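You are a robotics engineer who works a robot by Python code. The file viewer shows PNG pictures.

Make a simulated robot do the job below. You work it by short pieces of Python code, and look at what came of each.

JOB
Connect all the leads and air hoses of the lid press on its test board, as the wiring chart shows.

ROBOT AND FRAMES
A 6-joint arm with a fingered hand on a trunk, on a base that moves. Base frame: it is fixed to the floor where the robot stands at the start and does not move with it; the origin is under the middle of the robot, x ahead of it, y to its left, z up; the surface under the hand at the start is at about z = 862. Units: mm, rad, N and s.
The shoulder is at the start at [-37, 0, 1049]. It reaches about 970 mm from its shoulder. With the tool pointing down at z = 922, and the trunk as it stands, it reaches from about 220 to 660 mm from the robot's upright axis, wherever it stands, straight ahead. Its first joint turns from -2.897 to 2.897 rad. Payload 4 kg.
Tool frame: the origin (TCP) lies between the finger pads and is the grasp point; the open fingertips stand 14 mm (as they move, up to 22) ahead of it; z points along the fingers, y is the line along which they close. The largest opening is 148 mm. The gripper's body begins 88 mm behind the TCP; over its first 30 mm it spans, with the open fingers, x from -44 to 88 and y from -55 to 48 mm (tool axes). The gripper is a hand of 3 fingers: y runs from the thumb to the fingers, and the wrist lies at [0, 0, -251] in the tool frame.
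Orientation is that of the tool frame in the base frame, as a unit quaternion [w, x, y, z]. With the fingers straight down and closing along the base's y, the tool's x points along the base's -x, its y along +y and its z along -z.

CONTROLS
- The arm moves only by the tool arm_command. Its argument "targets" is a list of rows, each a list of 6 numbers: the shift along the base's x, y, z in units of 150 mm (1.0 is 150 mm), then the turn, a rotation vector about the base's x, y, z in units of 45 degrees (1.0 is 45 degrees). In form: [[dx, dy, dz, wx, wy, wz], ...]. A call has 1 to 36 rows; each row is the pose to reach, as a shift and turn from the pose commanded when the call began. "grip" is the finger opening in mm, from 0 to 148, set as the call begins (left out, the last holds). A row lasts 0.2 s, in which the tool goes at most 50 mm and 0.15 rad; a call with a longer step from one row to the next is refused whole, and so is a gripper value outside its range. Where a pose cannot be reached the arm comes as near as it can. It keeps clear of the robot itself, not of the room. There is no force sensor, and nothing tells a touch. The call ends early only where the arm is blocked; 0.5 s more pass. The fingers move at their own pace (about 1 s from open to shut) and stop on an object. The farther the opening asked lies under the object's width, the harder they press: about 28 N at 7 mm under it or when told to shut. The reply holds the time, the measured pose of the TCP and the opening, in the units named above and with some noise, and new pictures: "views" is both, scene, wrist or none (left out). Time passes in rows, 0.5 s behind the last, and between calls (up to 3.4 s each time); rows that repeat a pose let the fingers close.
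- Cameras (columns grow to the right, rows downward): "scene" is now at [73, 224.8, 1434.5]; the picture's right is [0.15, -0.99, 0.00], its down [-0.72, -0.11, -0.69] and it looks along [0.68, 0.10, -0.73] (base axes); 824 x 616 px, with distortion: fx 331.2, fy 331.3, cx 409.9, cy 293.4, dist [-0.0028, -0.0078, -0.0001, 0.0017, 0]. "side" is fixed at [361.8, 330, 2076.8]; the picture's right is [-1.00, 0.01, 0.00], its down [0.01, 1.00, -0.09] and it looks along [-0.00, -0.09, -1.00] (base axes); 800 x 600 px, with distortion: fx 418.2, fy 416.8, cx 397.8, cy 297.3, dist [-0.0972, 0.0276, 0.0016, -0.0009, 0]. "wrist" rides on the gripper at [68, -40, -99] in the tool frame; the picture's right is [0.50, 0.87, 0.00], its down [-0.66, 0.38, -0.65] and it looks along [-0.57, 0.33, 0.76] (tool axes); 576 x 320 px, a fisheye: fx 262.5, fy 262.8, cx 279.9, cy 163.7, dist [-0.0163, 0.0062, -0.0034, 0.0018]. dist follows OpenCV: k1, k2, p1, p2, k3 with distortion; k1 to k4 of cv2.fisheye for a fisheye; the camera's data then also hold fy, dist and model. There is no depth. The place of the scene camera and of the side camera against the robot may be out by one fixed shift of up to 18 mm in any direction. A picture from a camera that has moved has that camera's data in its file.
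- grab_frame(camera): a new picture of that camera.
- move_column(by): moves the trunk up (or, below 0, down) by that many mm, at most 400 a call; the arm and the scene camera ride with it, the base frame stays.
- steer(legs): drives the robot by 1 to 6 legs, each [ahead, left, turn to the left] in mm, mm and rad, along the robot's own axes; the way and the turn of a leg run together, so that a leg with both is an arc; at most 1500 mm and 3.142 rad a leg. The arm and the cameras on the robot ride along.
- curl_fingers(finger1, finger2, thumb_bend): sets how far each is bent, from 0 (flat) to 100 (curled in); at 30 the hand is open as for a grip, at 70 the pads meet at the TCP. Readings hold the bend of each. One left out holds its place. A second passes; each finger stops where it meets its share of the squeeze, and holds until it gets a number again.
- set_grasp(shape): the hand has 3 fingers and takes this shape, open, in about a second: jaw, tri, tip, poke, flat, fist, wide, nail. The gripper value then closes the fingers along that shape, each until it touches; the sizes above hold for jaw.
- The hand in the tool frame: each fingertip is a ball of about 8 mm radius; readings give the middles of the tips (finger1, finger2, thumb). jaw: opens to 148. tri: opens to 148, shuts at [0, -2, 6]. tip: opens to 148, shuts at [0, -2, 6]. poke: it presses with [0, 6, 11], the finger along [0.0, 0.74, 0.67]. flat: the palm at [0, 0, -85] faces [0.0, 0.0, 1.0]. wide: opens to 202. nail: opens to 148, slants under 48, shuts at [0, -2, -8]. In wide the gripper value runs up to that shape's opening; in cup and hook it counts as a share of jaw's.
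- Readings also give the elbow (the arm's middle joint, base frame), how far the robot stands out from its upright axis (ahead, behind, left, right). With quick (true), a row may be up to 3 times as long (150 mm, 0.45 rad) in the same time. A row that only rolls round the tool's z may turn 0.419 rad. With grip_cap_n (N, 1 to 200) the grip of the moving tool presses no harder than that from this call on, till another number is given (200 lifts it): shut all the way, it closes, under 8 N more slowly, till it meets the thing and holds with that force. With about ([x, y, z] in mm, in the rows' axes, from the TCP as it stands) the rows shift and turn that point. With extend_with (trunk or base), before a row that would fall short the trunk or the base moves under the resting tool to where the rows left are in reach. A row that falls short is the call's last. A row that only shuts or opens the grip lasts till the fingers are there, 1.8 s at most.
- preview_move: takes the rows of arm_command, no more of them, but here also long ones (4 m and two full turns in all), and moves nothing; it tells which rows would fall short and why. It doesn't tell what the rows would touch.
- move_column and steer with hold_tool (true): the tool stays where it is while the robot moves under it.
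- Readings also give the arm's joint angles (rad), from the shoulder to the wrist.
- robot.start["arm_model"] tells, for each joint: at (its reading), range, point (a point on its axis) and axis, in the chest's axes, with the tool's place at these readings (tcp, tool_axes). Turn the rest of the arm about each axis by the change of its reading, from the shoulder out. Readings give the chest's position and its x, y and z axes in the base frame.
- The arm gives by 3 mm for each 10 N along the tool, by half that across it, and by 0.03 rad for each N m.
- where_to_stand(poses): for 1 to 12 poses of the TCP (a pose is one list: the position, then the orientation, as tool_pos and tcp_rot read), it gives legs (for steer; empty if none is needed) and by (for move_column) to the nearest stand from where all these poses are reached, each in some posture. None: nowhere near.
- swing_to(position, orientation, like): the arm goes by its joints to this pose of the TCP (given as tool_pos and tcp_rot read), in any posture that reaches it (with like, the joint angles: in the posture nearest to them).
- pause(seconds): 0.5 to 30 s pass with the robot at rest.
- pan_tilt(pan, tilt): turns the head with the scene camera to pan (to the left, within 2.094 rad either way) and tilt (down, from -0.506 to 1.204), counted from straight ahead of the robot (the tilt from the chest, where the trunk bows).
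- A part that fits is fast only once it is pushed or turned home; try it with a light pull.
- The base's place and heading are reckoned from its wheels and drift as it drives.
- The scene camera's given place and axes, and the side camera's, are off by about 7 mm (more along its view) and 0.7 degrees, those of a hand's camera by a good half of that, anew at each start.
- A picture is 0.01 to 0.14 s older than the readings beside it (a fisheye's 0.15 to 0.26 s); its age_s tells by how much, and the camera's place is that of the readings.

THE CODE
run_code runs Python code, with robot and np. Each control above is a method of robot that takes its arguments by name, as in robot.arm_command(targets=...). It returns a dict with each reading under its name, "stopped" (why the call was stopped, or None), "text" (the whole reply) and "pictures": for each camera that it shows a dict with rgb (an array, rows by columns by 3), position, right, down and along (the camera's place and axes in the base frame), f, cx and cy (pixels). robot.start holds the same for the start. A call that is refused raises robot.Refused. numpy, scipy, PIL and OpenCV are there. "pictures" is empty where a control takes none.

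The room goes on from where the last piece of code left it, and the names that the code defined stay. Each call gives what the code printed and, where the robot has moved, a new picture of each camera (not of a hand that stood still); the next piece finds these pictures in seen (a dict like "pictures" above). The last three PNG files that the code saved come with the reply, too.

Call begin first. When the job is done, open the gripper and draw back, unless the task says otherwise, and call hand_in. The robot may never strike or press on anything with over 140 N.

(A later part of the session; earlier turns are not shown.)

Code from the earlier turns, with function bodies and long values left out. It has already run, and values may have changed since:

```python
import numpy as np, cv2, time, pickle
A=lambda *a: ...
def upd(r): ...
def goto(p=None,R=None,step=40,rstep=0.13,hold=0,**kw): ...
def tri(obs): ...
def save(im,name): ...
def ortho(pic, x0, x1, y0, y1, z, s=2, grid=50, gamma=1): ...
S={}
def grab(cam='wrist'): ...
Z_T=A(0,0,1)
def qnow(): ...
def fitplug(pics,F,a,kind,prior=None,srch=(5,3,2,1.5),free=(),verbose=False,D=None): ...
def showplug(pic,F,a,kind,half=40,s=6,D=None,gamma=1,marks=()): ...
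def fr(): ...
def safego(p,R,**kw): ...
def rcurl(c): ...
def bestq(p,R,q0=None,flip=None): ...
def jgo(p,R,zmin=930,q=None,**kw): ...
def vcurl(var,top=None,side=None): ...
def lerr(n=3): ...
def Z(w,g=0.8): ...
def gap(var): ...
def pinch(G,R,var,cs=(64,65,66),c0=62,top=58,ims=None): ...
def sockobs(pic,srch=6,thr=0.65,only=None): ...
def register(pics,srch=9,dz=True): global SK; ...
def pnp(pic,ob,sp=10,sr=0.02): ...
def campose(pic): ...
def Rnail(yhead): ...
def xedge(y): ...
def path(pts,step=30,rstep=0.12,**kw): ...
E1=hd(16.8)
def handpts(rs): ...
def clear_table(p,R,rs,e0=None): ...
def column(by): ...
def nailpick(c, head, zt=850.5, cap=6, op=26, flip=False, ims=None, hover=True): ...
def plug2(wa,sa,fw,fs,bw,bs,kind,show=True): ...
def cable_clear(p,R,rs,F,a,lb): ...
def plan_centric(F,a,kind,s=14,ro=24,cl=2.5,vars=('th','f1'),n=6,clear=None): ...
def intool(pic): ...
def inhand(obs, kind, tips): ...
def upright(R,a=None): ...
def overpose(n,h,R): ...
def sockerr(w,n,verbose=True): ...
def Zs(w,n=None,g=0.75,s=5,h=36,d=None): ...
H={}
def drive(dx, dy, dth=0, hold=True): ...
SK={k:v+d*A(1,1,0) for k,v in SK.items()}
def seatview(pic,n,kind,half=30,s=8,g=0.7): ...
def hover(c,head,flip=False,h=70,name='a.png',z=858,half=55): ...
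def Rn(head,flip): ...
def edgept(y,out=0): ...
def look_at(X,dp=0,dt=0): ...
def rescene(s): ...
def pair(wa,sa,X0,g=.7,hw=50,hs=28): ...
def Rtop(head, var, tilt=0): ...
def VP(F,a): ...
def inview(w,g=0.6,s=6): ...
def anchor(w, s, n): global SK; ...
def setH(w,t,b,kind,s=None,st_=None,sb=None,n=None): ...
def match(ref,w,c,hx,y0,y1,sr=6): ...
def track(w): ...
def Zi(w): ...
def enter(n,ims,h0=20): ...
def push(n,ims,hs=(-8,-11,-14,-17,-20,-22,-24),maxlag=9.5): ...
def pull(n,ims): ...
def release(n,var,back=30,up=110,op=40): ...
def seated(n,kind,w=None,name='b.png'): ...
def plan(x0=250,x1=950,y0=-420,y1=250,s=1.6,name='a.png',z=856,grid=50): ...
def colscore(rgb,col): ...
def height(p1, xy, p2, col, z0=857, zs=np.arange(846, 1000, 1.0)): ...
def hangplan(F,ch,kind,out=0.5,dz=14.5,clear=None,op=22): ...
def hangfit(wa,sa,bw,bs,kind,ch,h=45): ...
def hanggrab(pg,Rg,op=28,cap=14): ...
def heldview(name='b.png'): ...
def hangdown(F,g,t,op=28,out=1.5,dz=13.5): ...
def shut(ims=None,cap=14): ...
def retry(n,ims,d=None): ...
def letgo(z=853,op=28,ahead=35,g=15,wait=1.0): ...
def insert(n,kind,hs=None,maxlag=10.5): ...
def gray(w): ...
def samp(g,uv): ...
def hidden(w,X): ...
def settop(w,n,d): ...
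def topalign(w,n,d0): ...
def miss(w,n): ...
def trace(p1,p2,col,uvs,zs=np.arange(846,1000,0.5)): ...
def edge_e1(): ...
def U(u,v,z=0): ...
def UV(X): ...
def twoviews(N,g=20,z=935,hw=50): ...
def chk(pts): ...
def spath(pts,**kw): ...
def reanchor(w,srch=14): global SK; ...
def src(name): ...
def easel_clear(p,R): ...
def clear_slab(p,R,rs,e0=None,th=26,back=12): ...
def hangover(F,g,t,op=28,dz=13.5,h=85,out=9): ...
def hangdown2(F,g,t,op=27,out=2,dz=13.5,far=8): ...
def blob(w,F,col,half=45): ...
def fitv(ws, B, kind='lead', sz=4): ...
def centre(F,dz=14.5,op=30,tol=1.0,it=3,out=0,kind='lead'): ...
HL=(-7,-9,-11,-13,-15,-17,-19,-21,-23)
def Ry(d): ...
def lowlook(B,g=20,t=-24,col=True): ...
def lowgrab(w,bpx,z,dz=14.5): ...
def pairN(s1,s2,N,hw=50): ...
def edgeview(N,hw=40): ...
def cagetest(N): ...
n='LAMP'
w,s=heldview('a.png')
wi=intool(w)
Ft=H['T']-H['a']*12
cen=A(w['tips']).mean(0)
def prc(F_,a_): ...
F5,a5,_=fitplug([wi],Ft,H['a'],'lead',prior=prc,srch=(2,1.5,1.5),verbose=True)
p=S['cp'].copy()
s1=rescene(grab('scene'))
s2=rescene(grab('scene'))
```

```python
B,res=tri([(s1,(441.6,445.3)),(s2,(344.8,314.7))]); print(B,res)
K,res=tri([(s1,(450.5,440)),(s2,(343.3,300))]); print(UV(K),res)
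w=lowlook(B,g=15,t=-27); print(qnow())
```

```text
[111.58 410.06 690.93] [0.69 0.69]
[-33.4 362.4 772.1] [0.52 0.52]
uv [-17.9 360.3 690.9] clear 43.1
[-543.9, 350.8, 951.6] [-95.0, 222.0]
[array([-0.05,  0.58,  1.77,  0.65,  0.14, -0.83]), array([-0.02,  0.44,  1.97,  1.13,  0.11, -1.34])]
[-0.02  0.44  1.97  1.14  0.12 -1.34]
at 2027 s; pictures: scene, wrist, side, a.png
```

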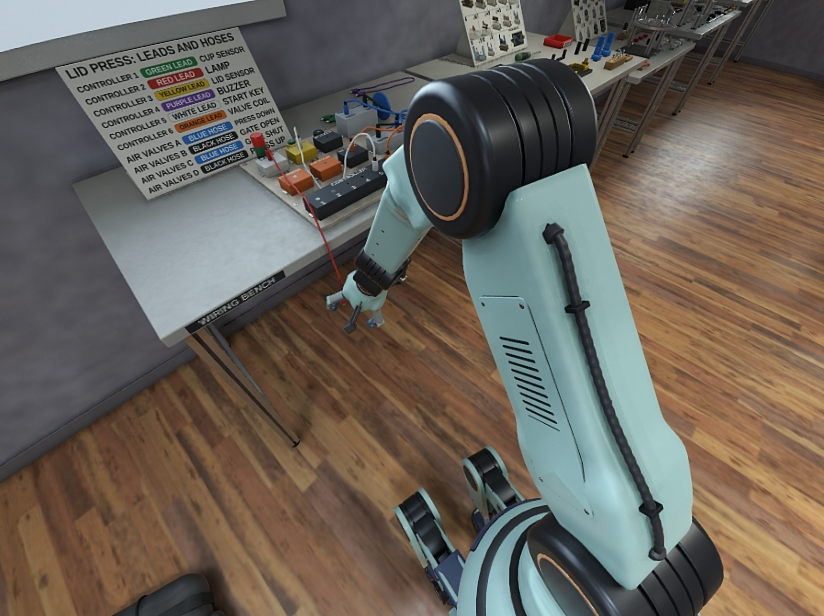

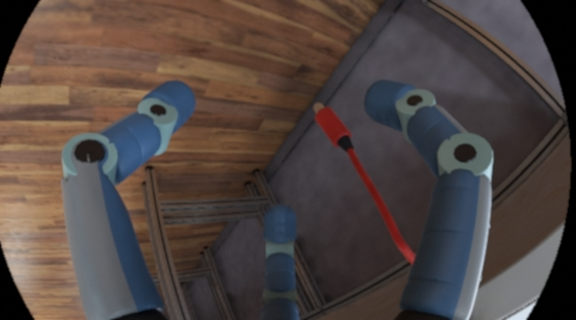

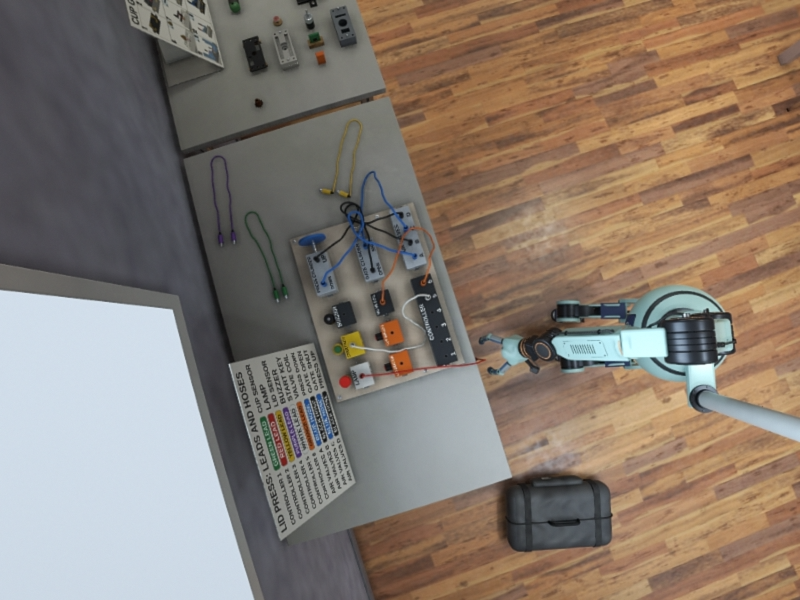

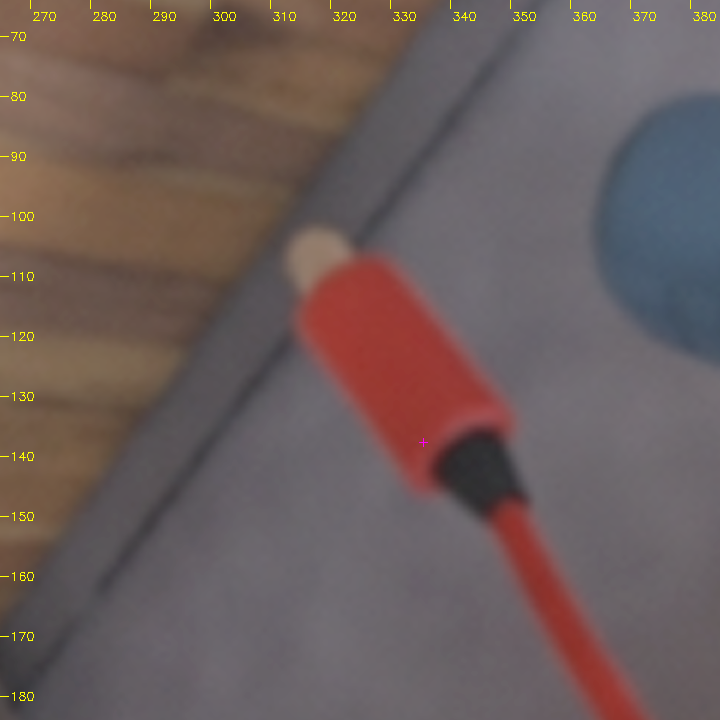

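```python
F=lowgrab(w,(342.3,139.5),693); print(qnow())
```

```text
[116.08 412.11 667.  ] 39
[116.11 410.5  667.36] 35
[113.66 412.11 669.26] 32
[100.4  418.95 685.46] 8 tool [ 11.77  -3.24 -14.13]
[112.91 413.81 670.25] 24 tool [-7.44  3.21 23.11]
18.93393445279671
[-0.07  0.53  1.81  0.57  0.14 -0.73]
at 2033 s; pictures: scene, wrist, side, a.png
```

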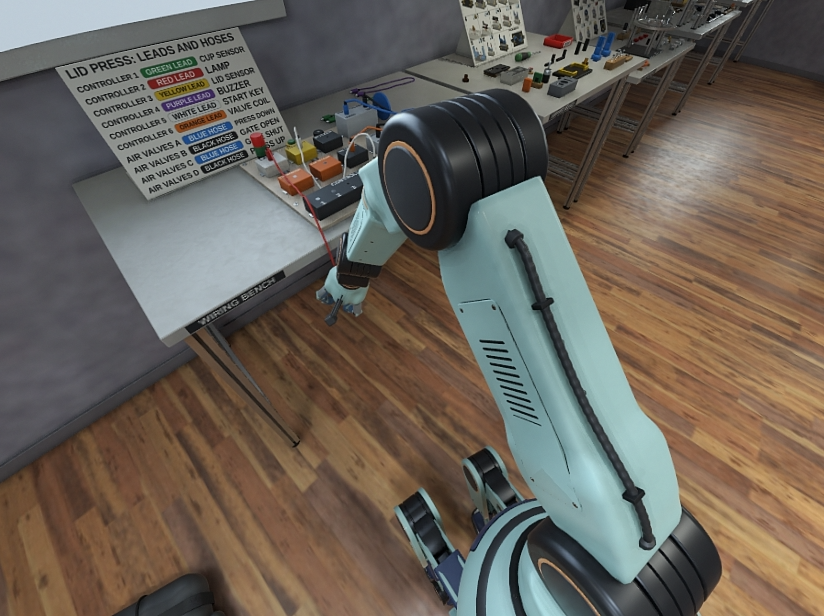

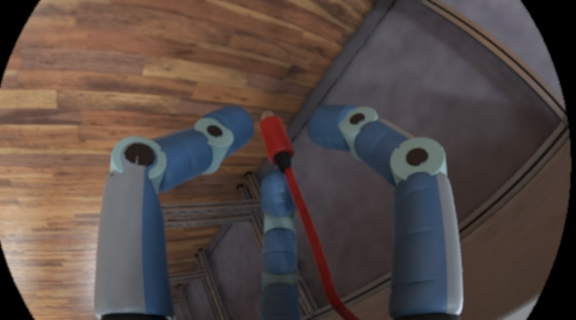

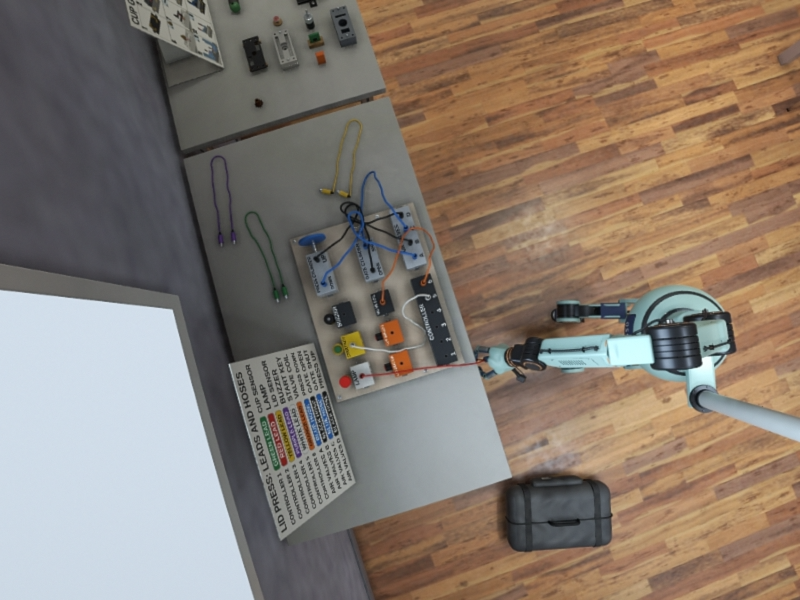

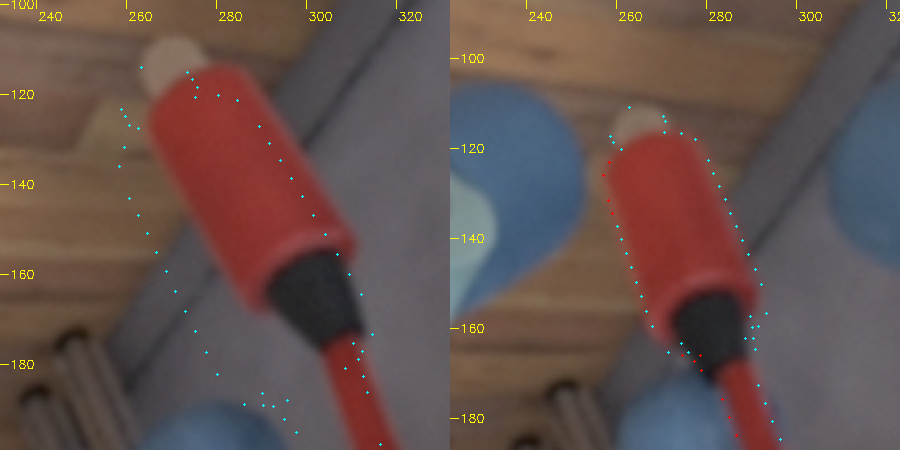

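```python
F=A(115,411.5,667.5)
for t in (-28,-29,-30,-31,-32):
    Rg=Rtop(15,'th',t); safego(S['cp'],Rg,step=4,hold=1)
safego(F+A(0,0,14.5)-Rg@(6*Z_T)-14*E1,Rg,grip=50,step=5,hold=3); upd(robot.pause(seconds=5))
ims=[]
for i in range(3):
    goto(hold=1); w=grab(); F1,a1,sc=fitv([w],F+A(0,0,25),sz=6); print(F1,round(sc)); ims.append(showplug(w,F1,a1,'lead',half=50,s=4.5,gamma=0.7))
save(np.hstack(ims),'a.png'); print(qnow())
```

```text
[120.02 411.13 665.77] 33
[119.7  411.28 665.97] 34
[119.87 411.25 665.84] 31
[-0.04  0.56  1.87  1.94  0.12 -2.13]
at 2046 s; pictures: scene, wrist, side, a.png
```

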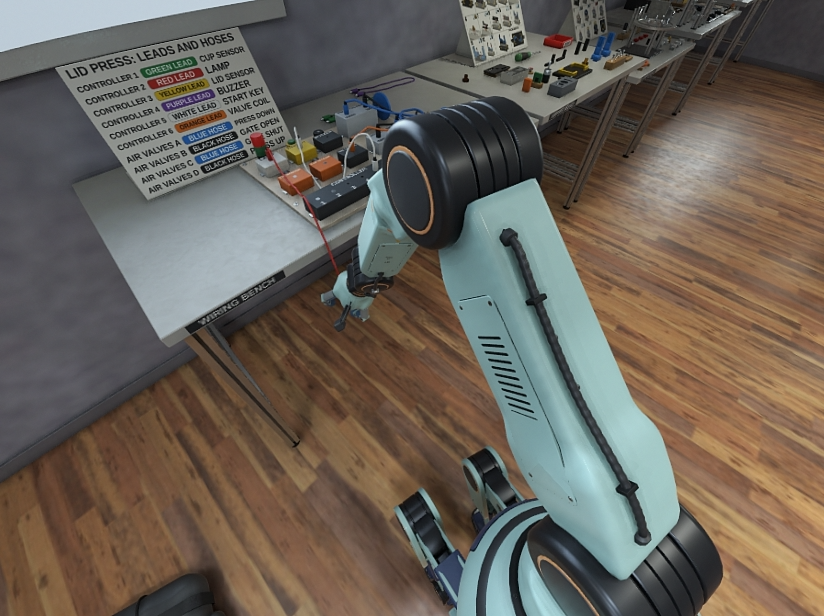

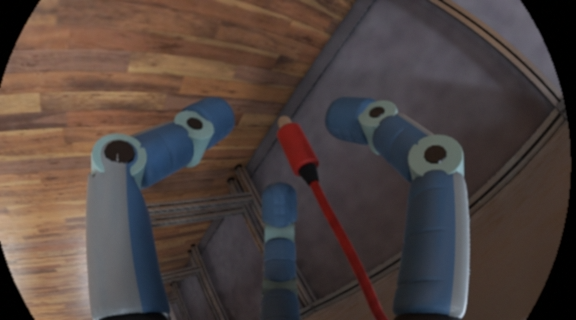

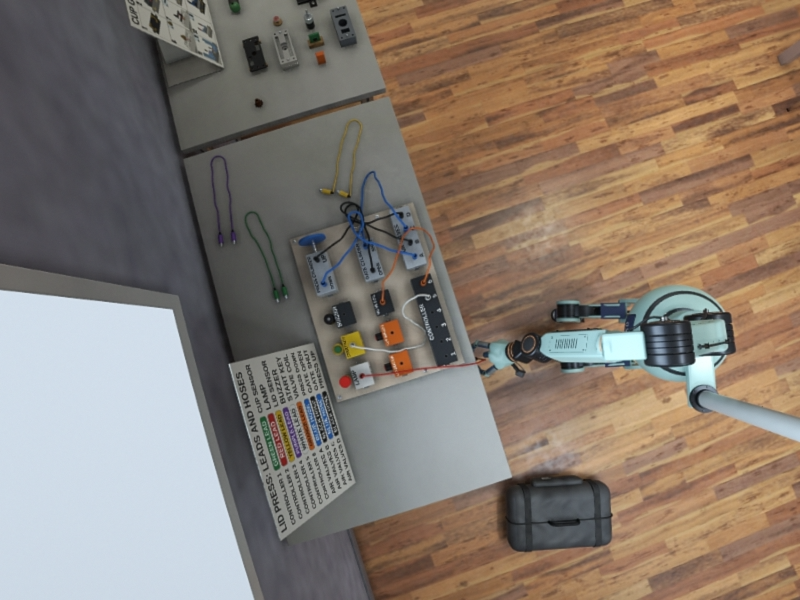

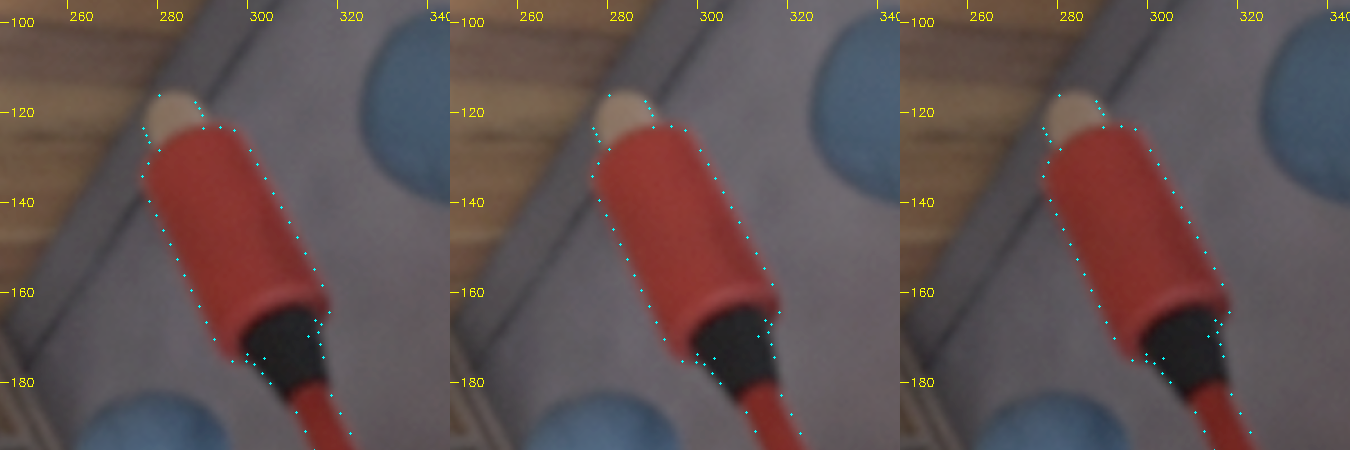

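```python
F=F1; ims=[]
for o in (8,3,0):
    d=F+A(0,0,14.5)-(S['p']+S['R']@(6*Z_T))-o*E1
    goto(S['cp']+d,step=3,hold=4); w=grab(); F1,a1,sc=fitv([w],F+A(0,0,25),sz=6); print(F1,round(sc),'tool',S['R'].T@(F1+A(0,0,14.5)-S['p'])); ims.append(showplug(w,F1,a1,'lead',half=50,s=4.5,gamma=0.7))
    if sc<20 or np.linalg.norm(F1-F)>5: break
    F=F1
save(np.hstack(ims),'a.png'); print(qnow())
```

```text
[119.07 411.65 667.23] 28 tool [1.41 6.31 9.73]
[118.97 410.99 667.47] 30 tool [0.07 2.81 7.42]
[120.65 412.21 666.11] 29 tool [0.34 1.42 7.8 ]
[-0.04  0.58  1.81  1.66  0.11 -1.84]
at 2050 s; pictures: scene, wrist, side, a.png
```

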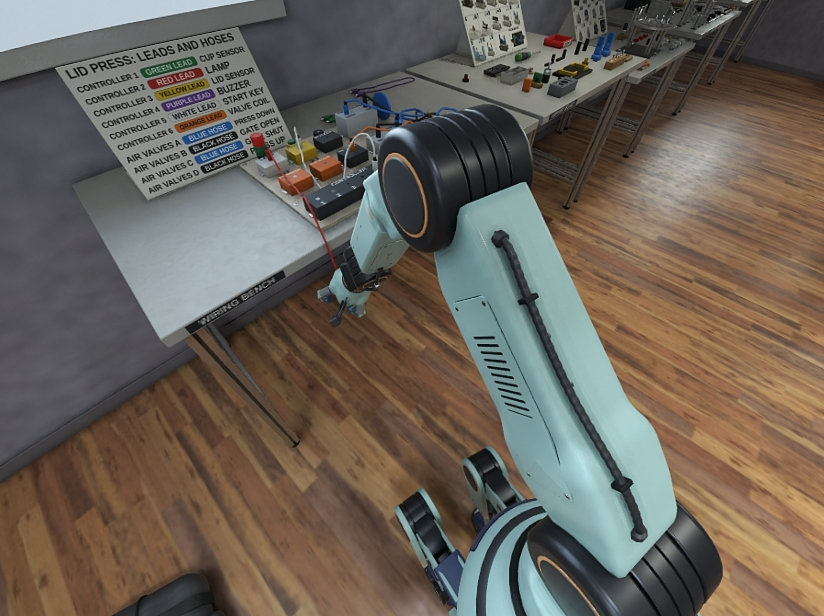

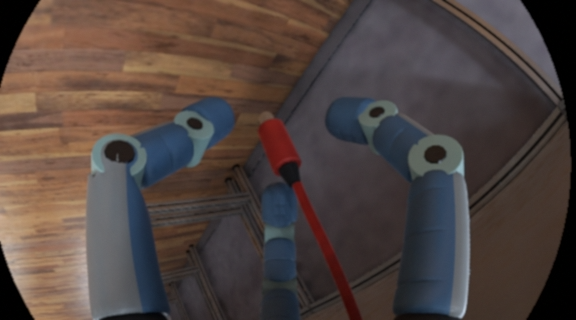

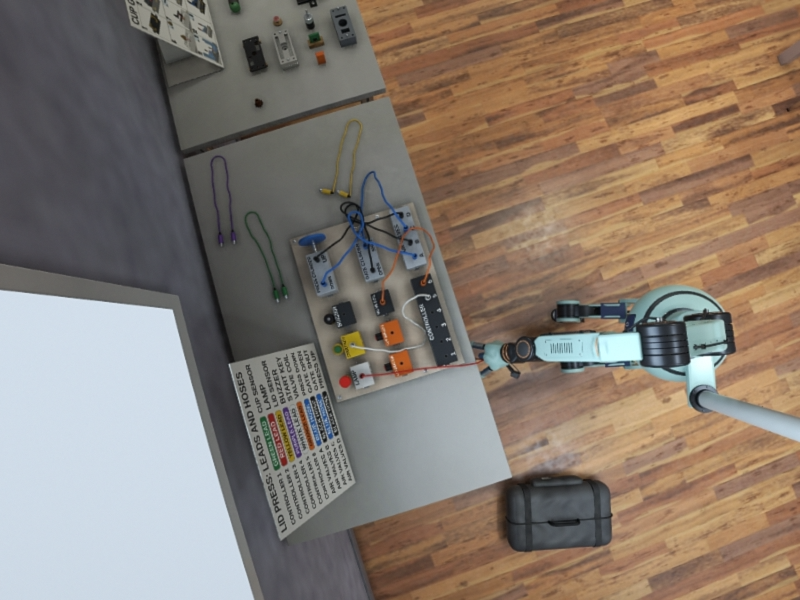

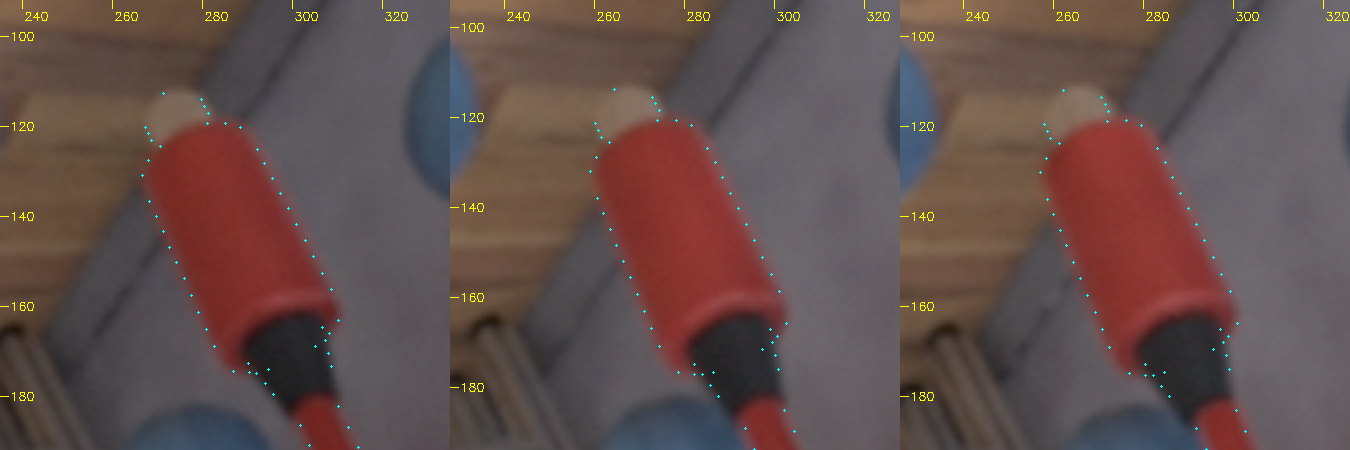

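```python
goto(S['cp']+S['cR']@A(0,0.6,1.4),step=3,hold=2); goto(grip=28,hold=4); r_=shut([Z(grab(),0.6)]); print(r_)
```

```text
r [12.4  11.84 12.7 ] z [5.9 6.1 6. ] bend [67.0, 68.0, 67.0] world z [684.05 683.45 674.02]
r [12.39 12.07 12.3 ] z [5.7 4.9 4.8] bend [68.0, 68.0, 67.0] world z [684.11 684.89 675.25]
12.253066666666669
at 2056 s; pictures: scene, wrist, side, b.png
```

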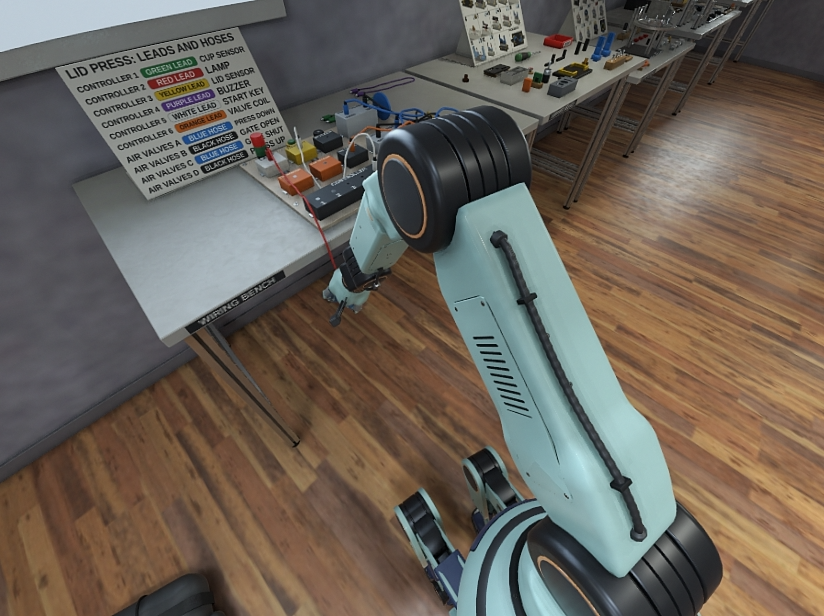

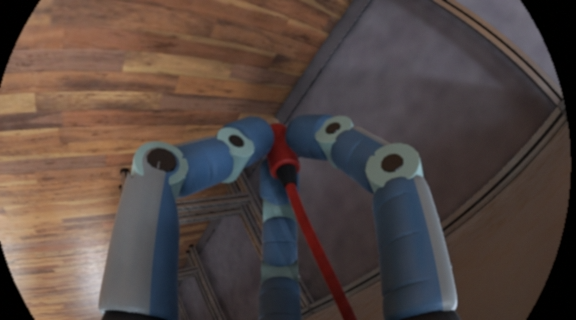

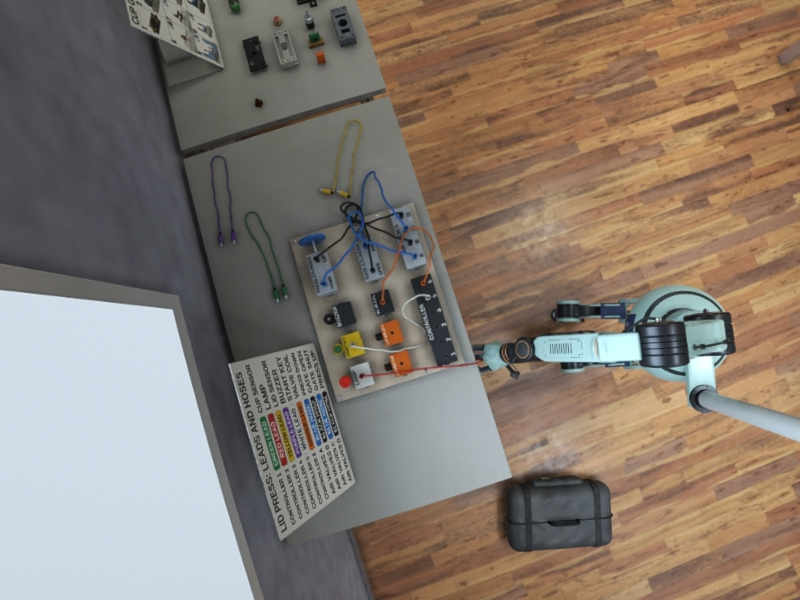

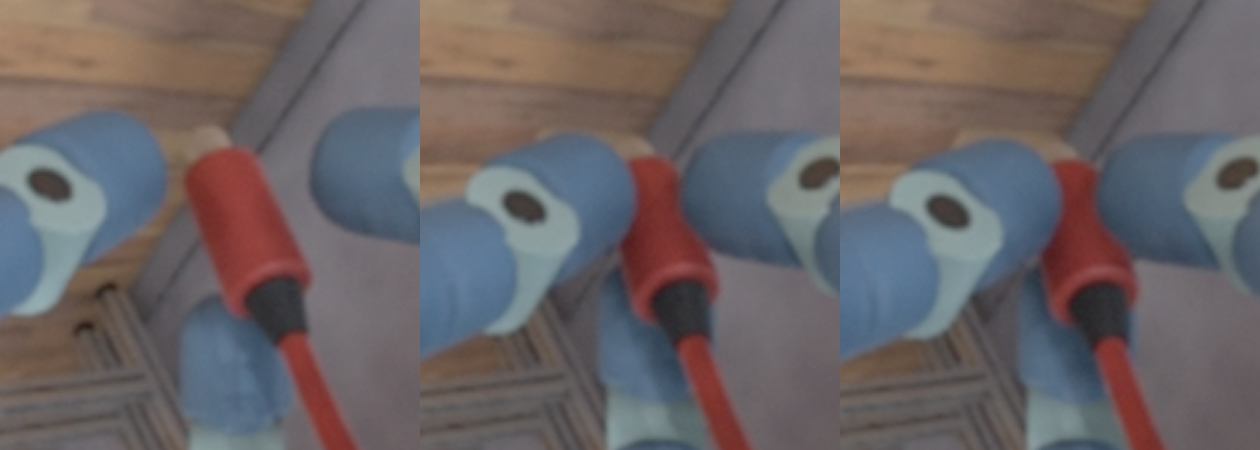

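```python
v0=UV(S['cp'])[1]
for t in (-30.5,-29,-27,-25): safego(S['cp']+A(0,0,6)-4*E1,Rtop(15,'th',t),step=8)
spath([(U(-48,v0,745),Rtop(15,'th',-20)),(U(-72,v0,820),Rtop(15,'th',-14)),(U(-60,v0,910),Rtop(15,'th',-12)),(U(-25,v0,1000),Rtop(15,'th',-12))],step=14)
column(S['r']['trunk travel left (down, up)'][1]-118)
spath([(U(20,v0+20,1060),Rtop(17,'th',-12))],step=18)
drive(260,60)
spath([(U(110,520,1040),Rtop(0,'th',-10)),(U(170,590,960),Rtop(-10,'th',-8)),(U(160,580,925),Rtop(0,'th',-8))],step=16); goto(hold=2)
s=grab('scene'); im1=s['rgb'][150:450,100:500]
spath([(U(120,440,975),Rtop(40,'th',-8)),(U(95,330,1000),Rtop(60,'th',-8))],step=16); goto(hold=2); fr()
drive(40,-110)
n='C2'
safego(SK[n]+A(0,0,90),Rtop(65,'th',-10),step=15,hold=3); print(qnow())
w,s=heldview('a.png'); save(cv2.resize(im1,None,fx=2,fy=2,interpolation=cv2.INTER_CUBIC),'b.png')
```

```text
[-550.3, 349.6, 1052.4] [-199.0, 118.0]
[-229.9, 404.9, 0.008] [137.1, 439.6, 1062.3] [-0.038, -0.216, 0.0, 2.054, 0.058, 0.923, -0.281]
r [11.86 11.65 12.3 ] z [4.8 6.2 4.8] bend [68.0, 68.0, 67.0] world z [995.53 994.   993.04]
[-188.0, 296.4, 0.006] [227.0, 412.9, 1000.9] [-0.202, 0.077, 0.0, 1.876, 0.086, 0.922, -0.894]
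[-0.01  0.1   1.88  0.2   0.91 -1.24]
scene pnp 5 [ 2.33  0.1  -0.26  0.43  0.97 -0.65] 0.04
at 2088 s; pictures: scene, wrist, side, a.png, b.png
```

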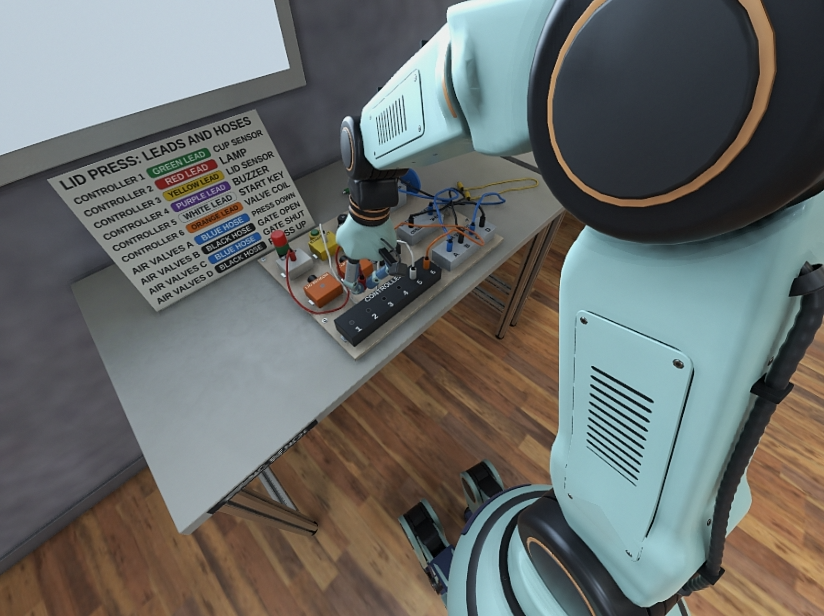

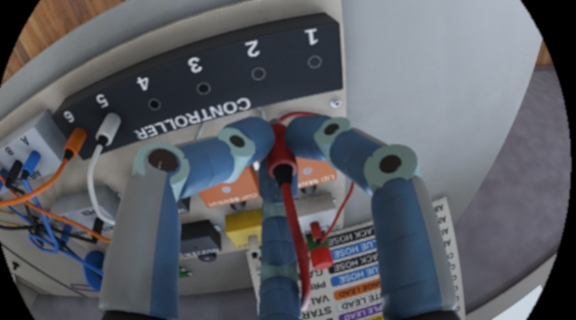

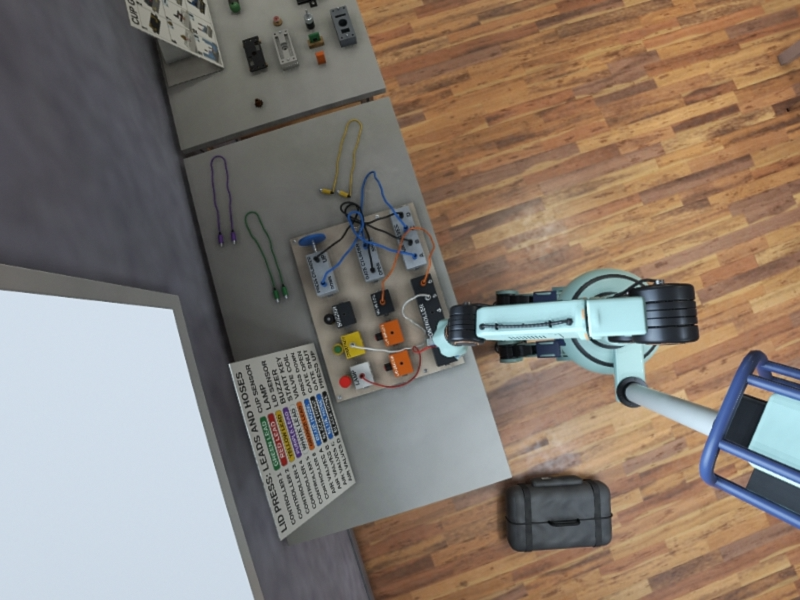

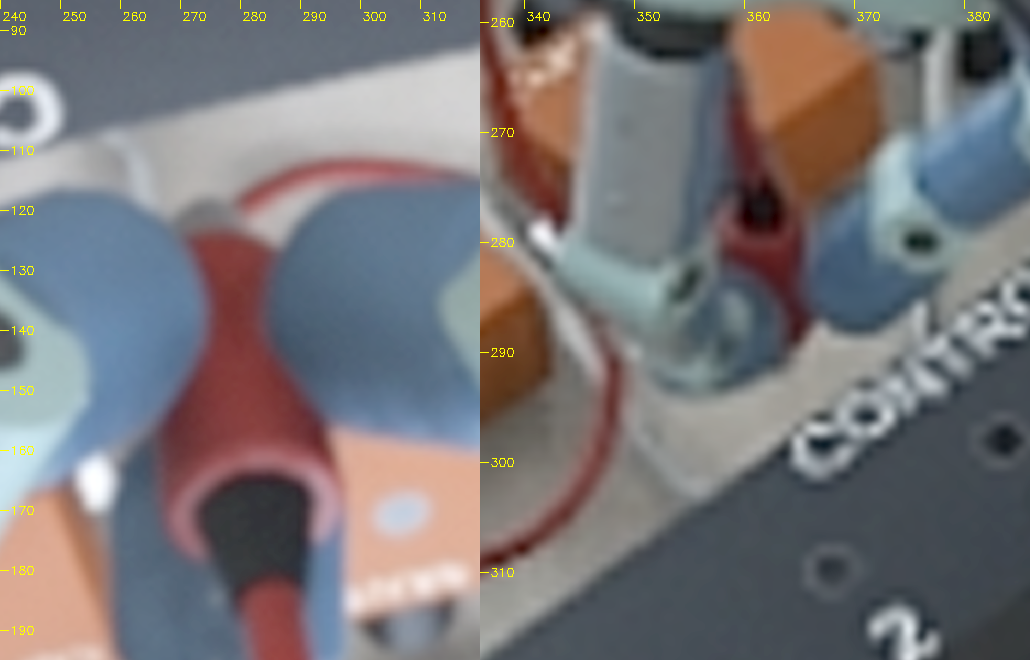

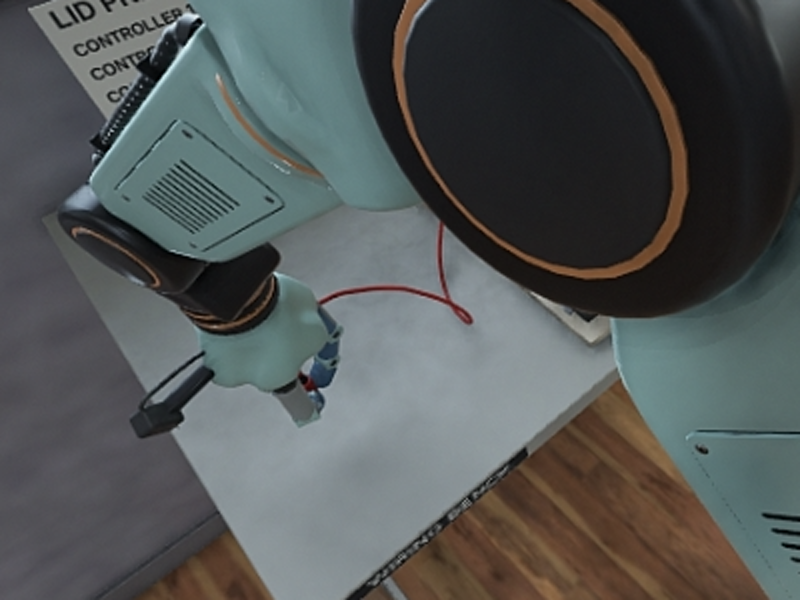

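```python
reanchor(w); H.pop('top',None); H.pop('d',None)
setH(w,(275.7,124.6),(282,169),'lead',s,None,(361.5,278),n)
ok=insert(n,'lead',HL,8.5); fr()
```

```text
reanchor ['C1', 'C2', 'C3', 'C4', 'CUP'] [-0.28 -0.9   0.  ]
scene pnp 5 [ 2.71 -0.17  0.02  0.52  1.1  -0.66] 0.04
tip [ 0.4  -2.84 26.13] back [-0.35  1.38 -6.77] axis [ 0.02 -0.13  0.99] tilt 7.4 cost 0.3 sd [0.8  0.53 1.3 ]
track [0.5 0. ] 0.93 [ 0.   -0.25] 0.99
miss [  0.43  -1.66 -20.07]
track [1.   0.25] 0.89 [-0.25 -0.25] 0.99
miss [ -0.28  -0.47 -12.03]
miss [-0.65 -0.31 -4.72]
at -5: miss [-0.02 -0.54  3.81] lag 0.3 back moved [-0.5   0.25] 0.99
-7 lag 1.4 hand depth 5.0 slip [-1.25  0.  ] 0.98
-9 lag 3.3 hand depth 5.9 slip [-0.75  0.5 ] 0.98
-11 lag 2.5 hand depth 7.0 slip [-0.75  1.25] 0.98
-13 lag 3.2 hand depth 8.2 slip [-0.75  1.75] 0.98
-15 lag 3.9 hand depth 10.7 slip [-0.75  1.5 ] 0.98
-17 lag 5.3 hand depth 12.4 slip [-0.75  1.75] 0.98
-19 lag 7.1 hand depth 12.7 slip [-0.25  2.  ] 0.98
-21 lag 7.6 hand depth 13.2 slip [0.5  2.75] 0.98
-23 lag 9.4 hand depth 13.5 slip [0.75 3.  ] 0.97
pull 0.5 lag 2.0 hand depth 12.0
pull 3.0 lag -0.0 hand depth 11.5
pull 0.5 lag 2.2 hand depth 11.9
True
r [11.86 10.16 12.2 ] z [4.8 6.5 5.1] bend [68.0, 68.0, 67.0] world z [911.08 909.82 909.07]
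at 2102 s; pictures: scene, wrist, side, a.png
```

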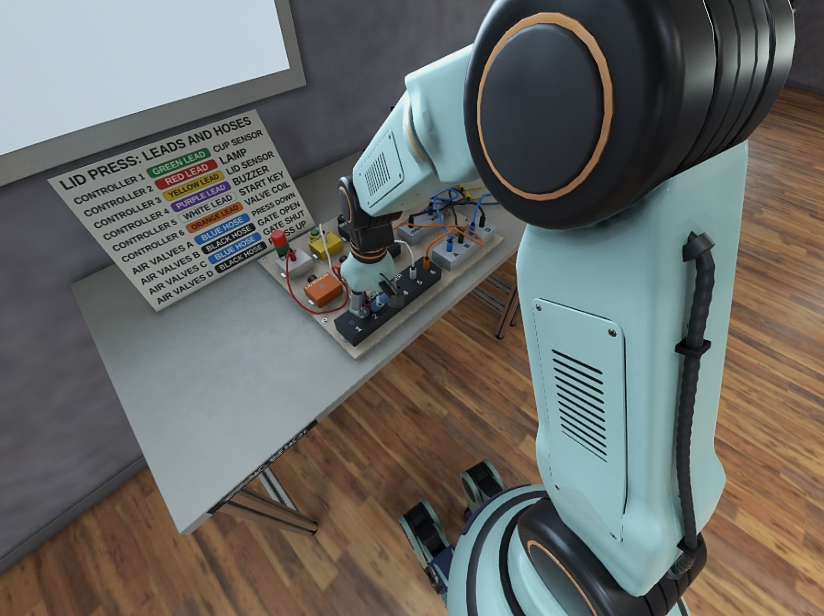

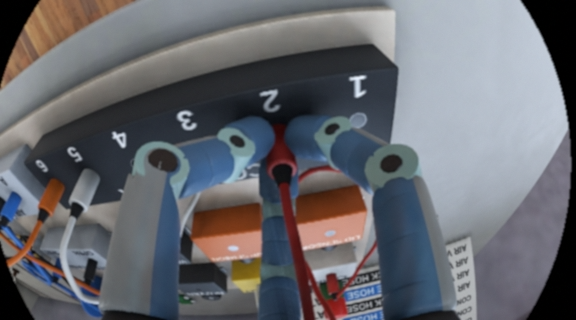

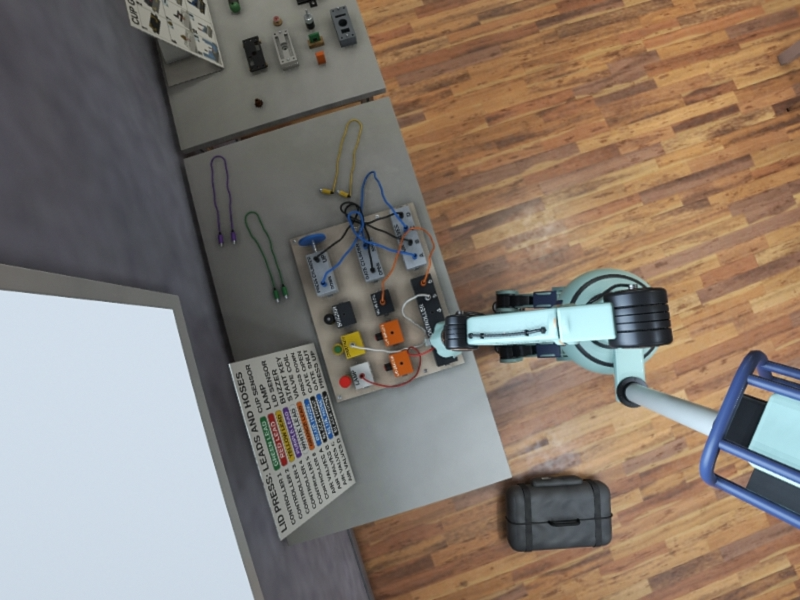

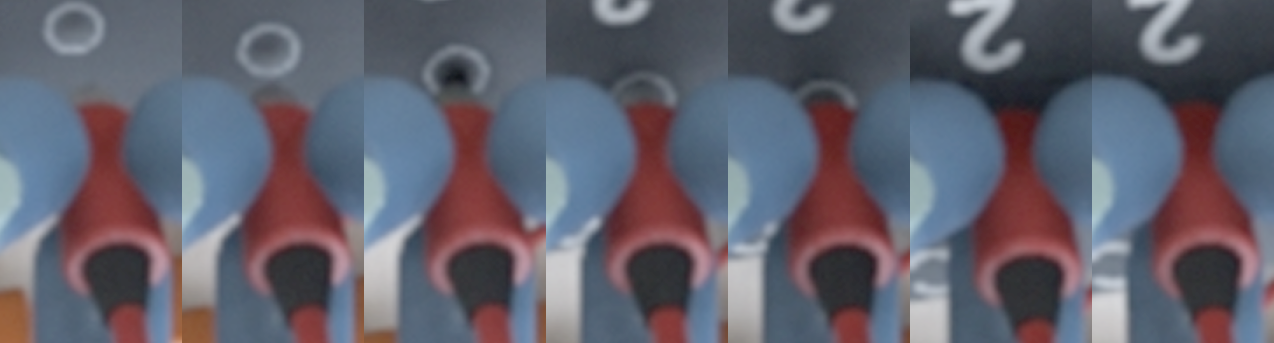

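```python
release(n,'th',back=20,up=75,op=34); ims=[grab()['rgb']]; goto(grip=70,hold=3); seated(n,'lead'); ims.append(grab()['rgb'])
goto(S['cp']+A(0,0,50),step=15,hold=2); ims.append(grab()['rgb']); save(np.hstack(ims),'a.png')
```

```text
C2 front face above the top: 0.5 mm
at 2108 s; pictures: scene, wrist, side, b.png, a.png
```

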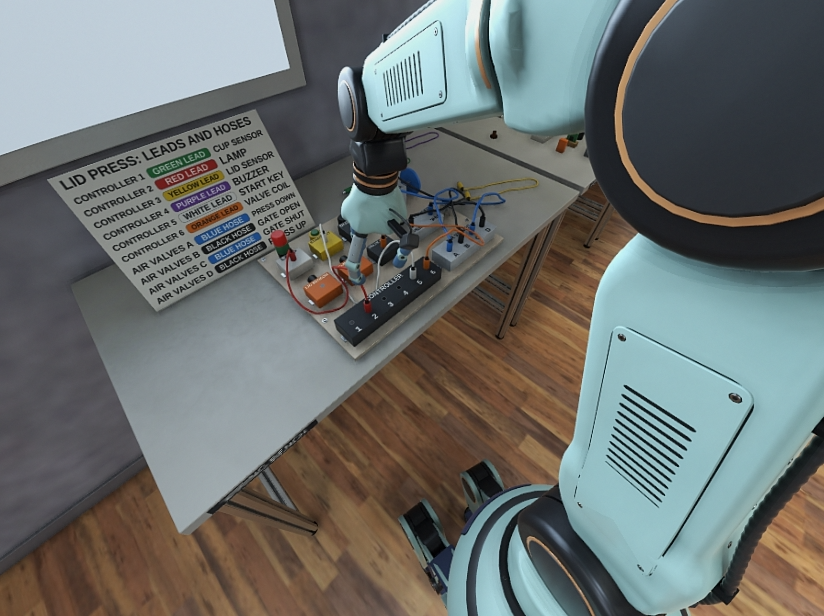

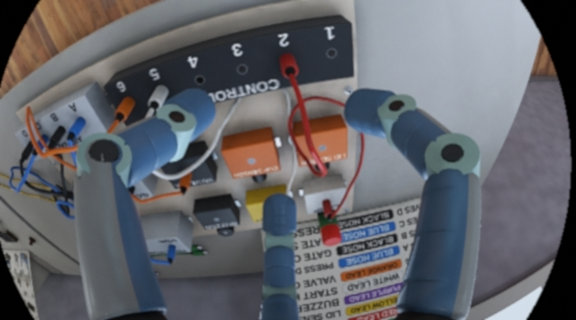

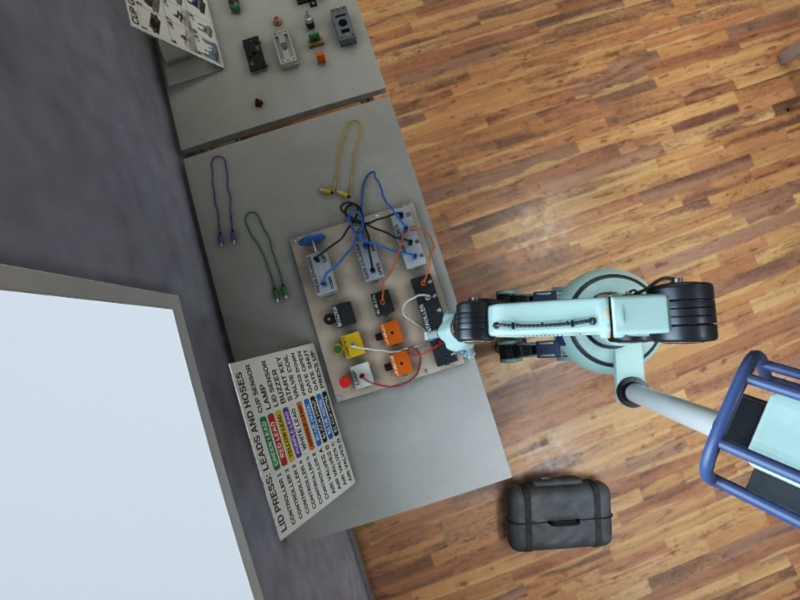

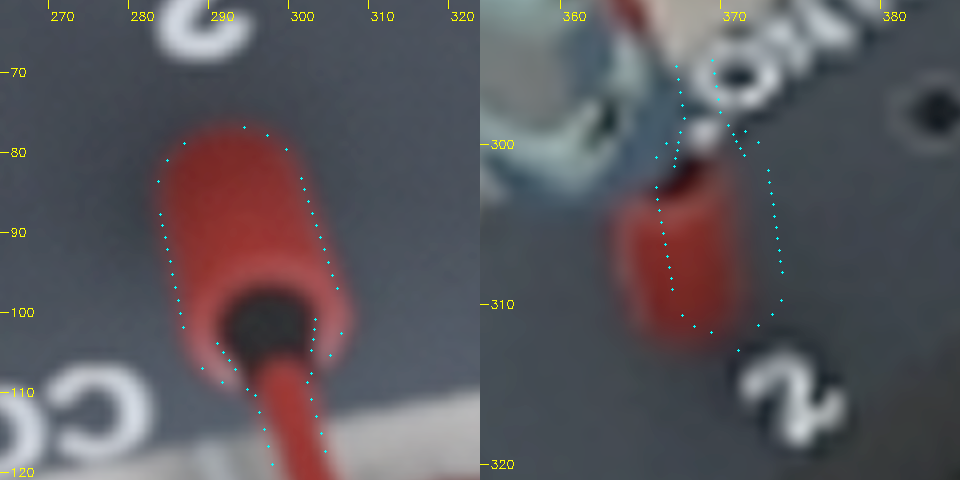

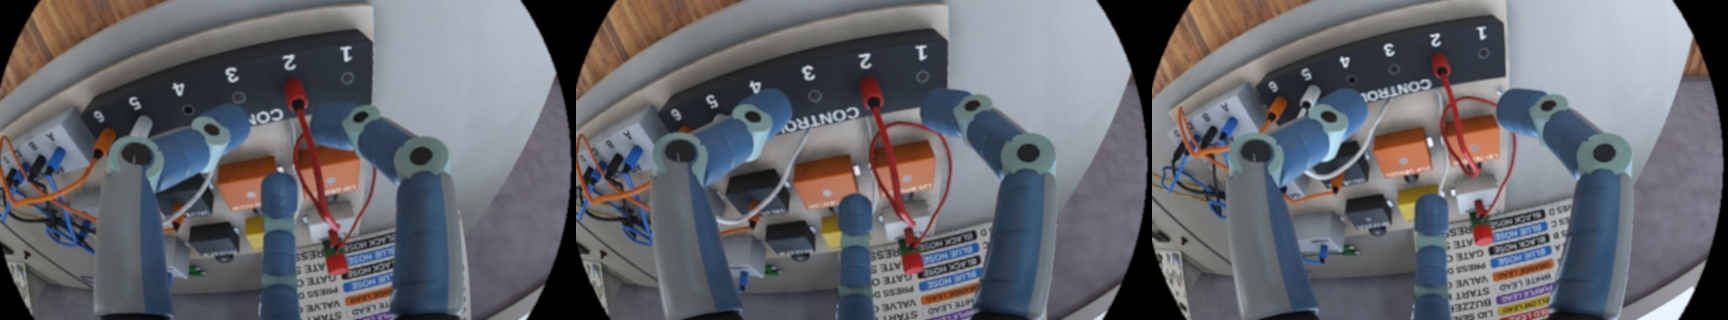

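```python
spath([(S['cp']+A(0,0,70),S['cR']),(A(270,290,1140),Rtop(20,'th',0))],step=30)
b=S['r']['robot x, y, heading']; drive(30-b[0],-130-b[1],hold=False)
upd(robot.set_grasp(shape='nail')); goto(grip=22,hold=2)
w=hover((520,-195),80,True,h=110,z=852.2,half=110); print(qnow())
save(ortho(w,420,640,-340,-60,852.2,3.5,20,gamma=0.7),'a.png')
```

```text
[29.6, -120.7, 0.008] [486.4, -128.1, 1139.8] [0.03, 0.122, 0.0, 1.382, 0.005, 1.456, -0.37]
[0.14 0.33 1.61 0.03 1.03 0.03]
at 2121 s; pictures: scene, wrist, side, a.png
```

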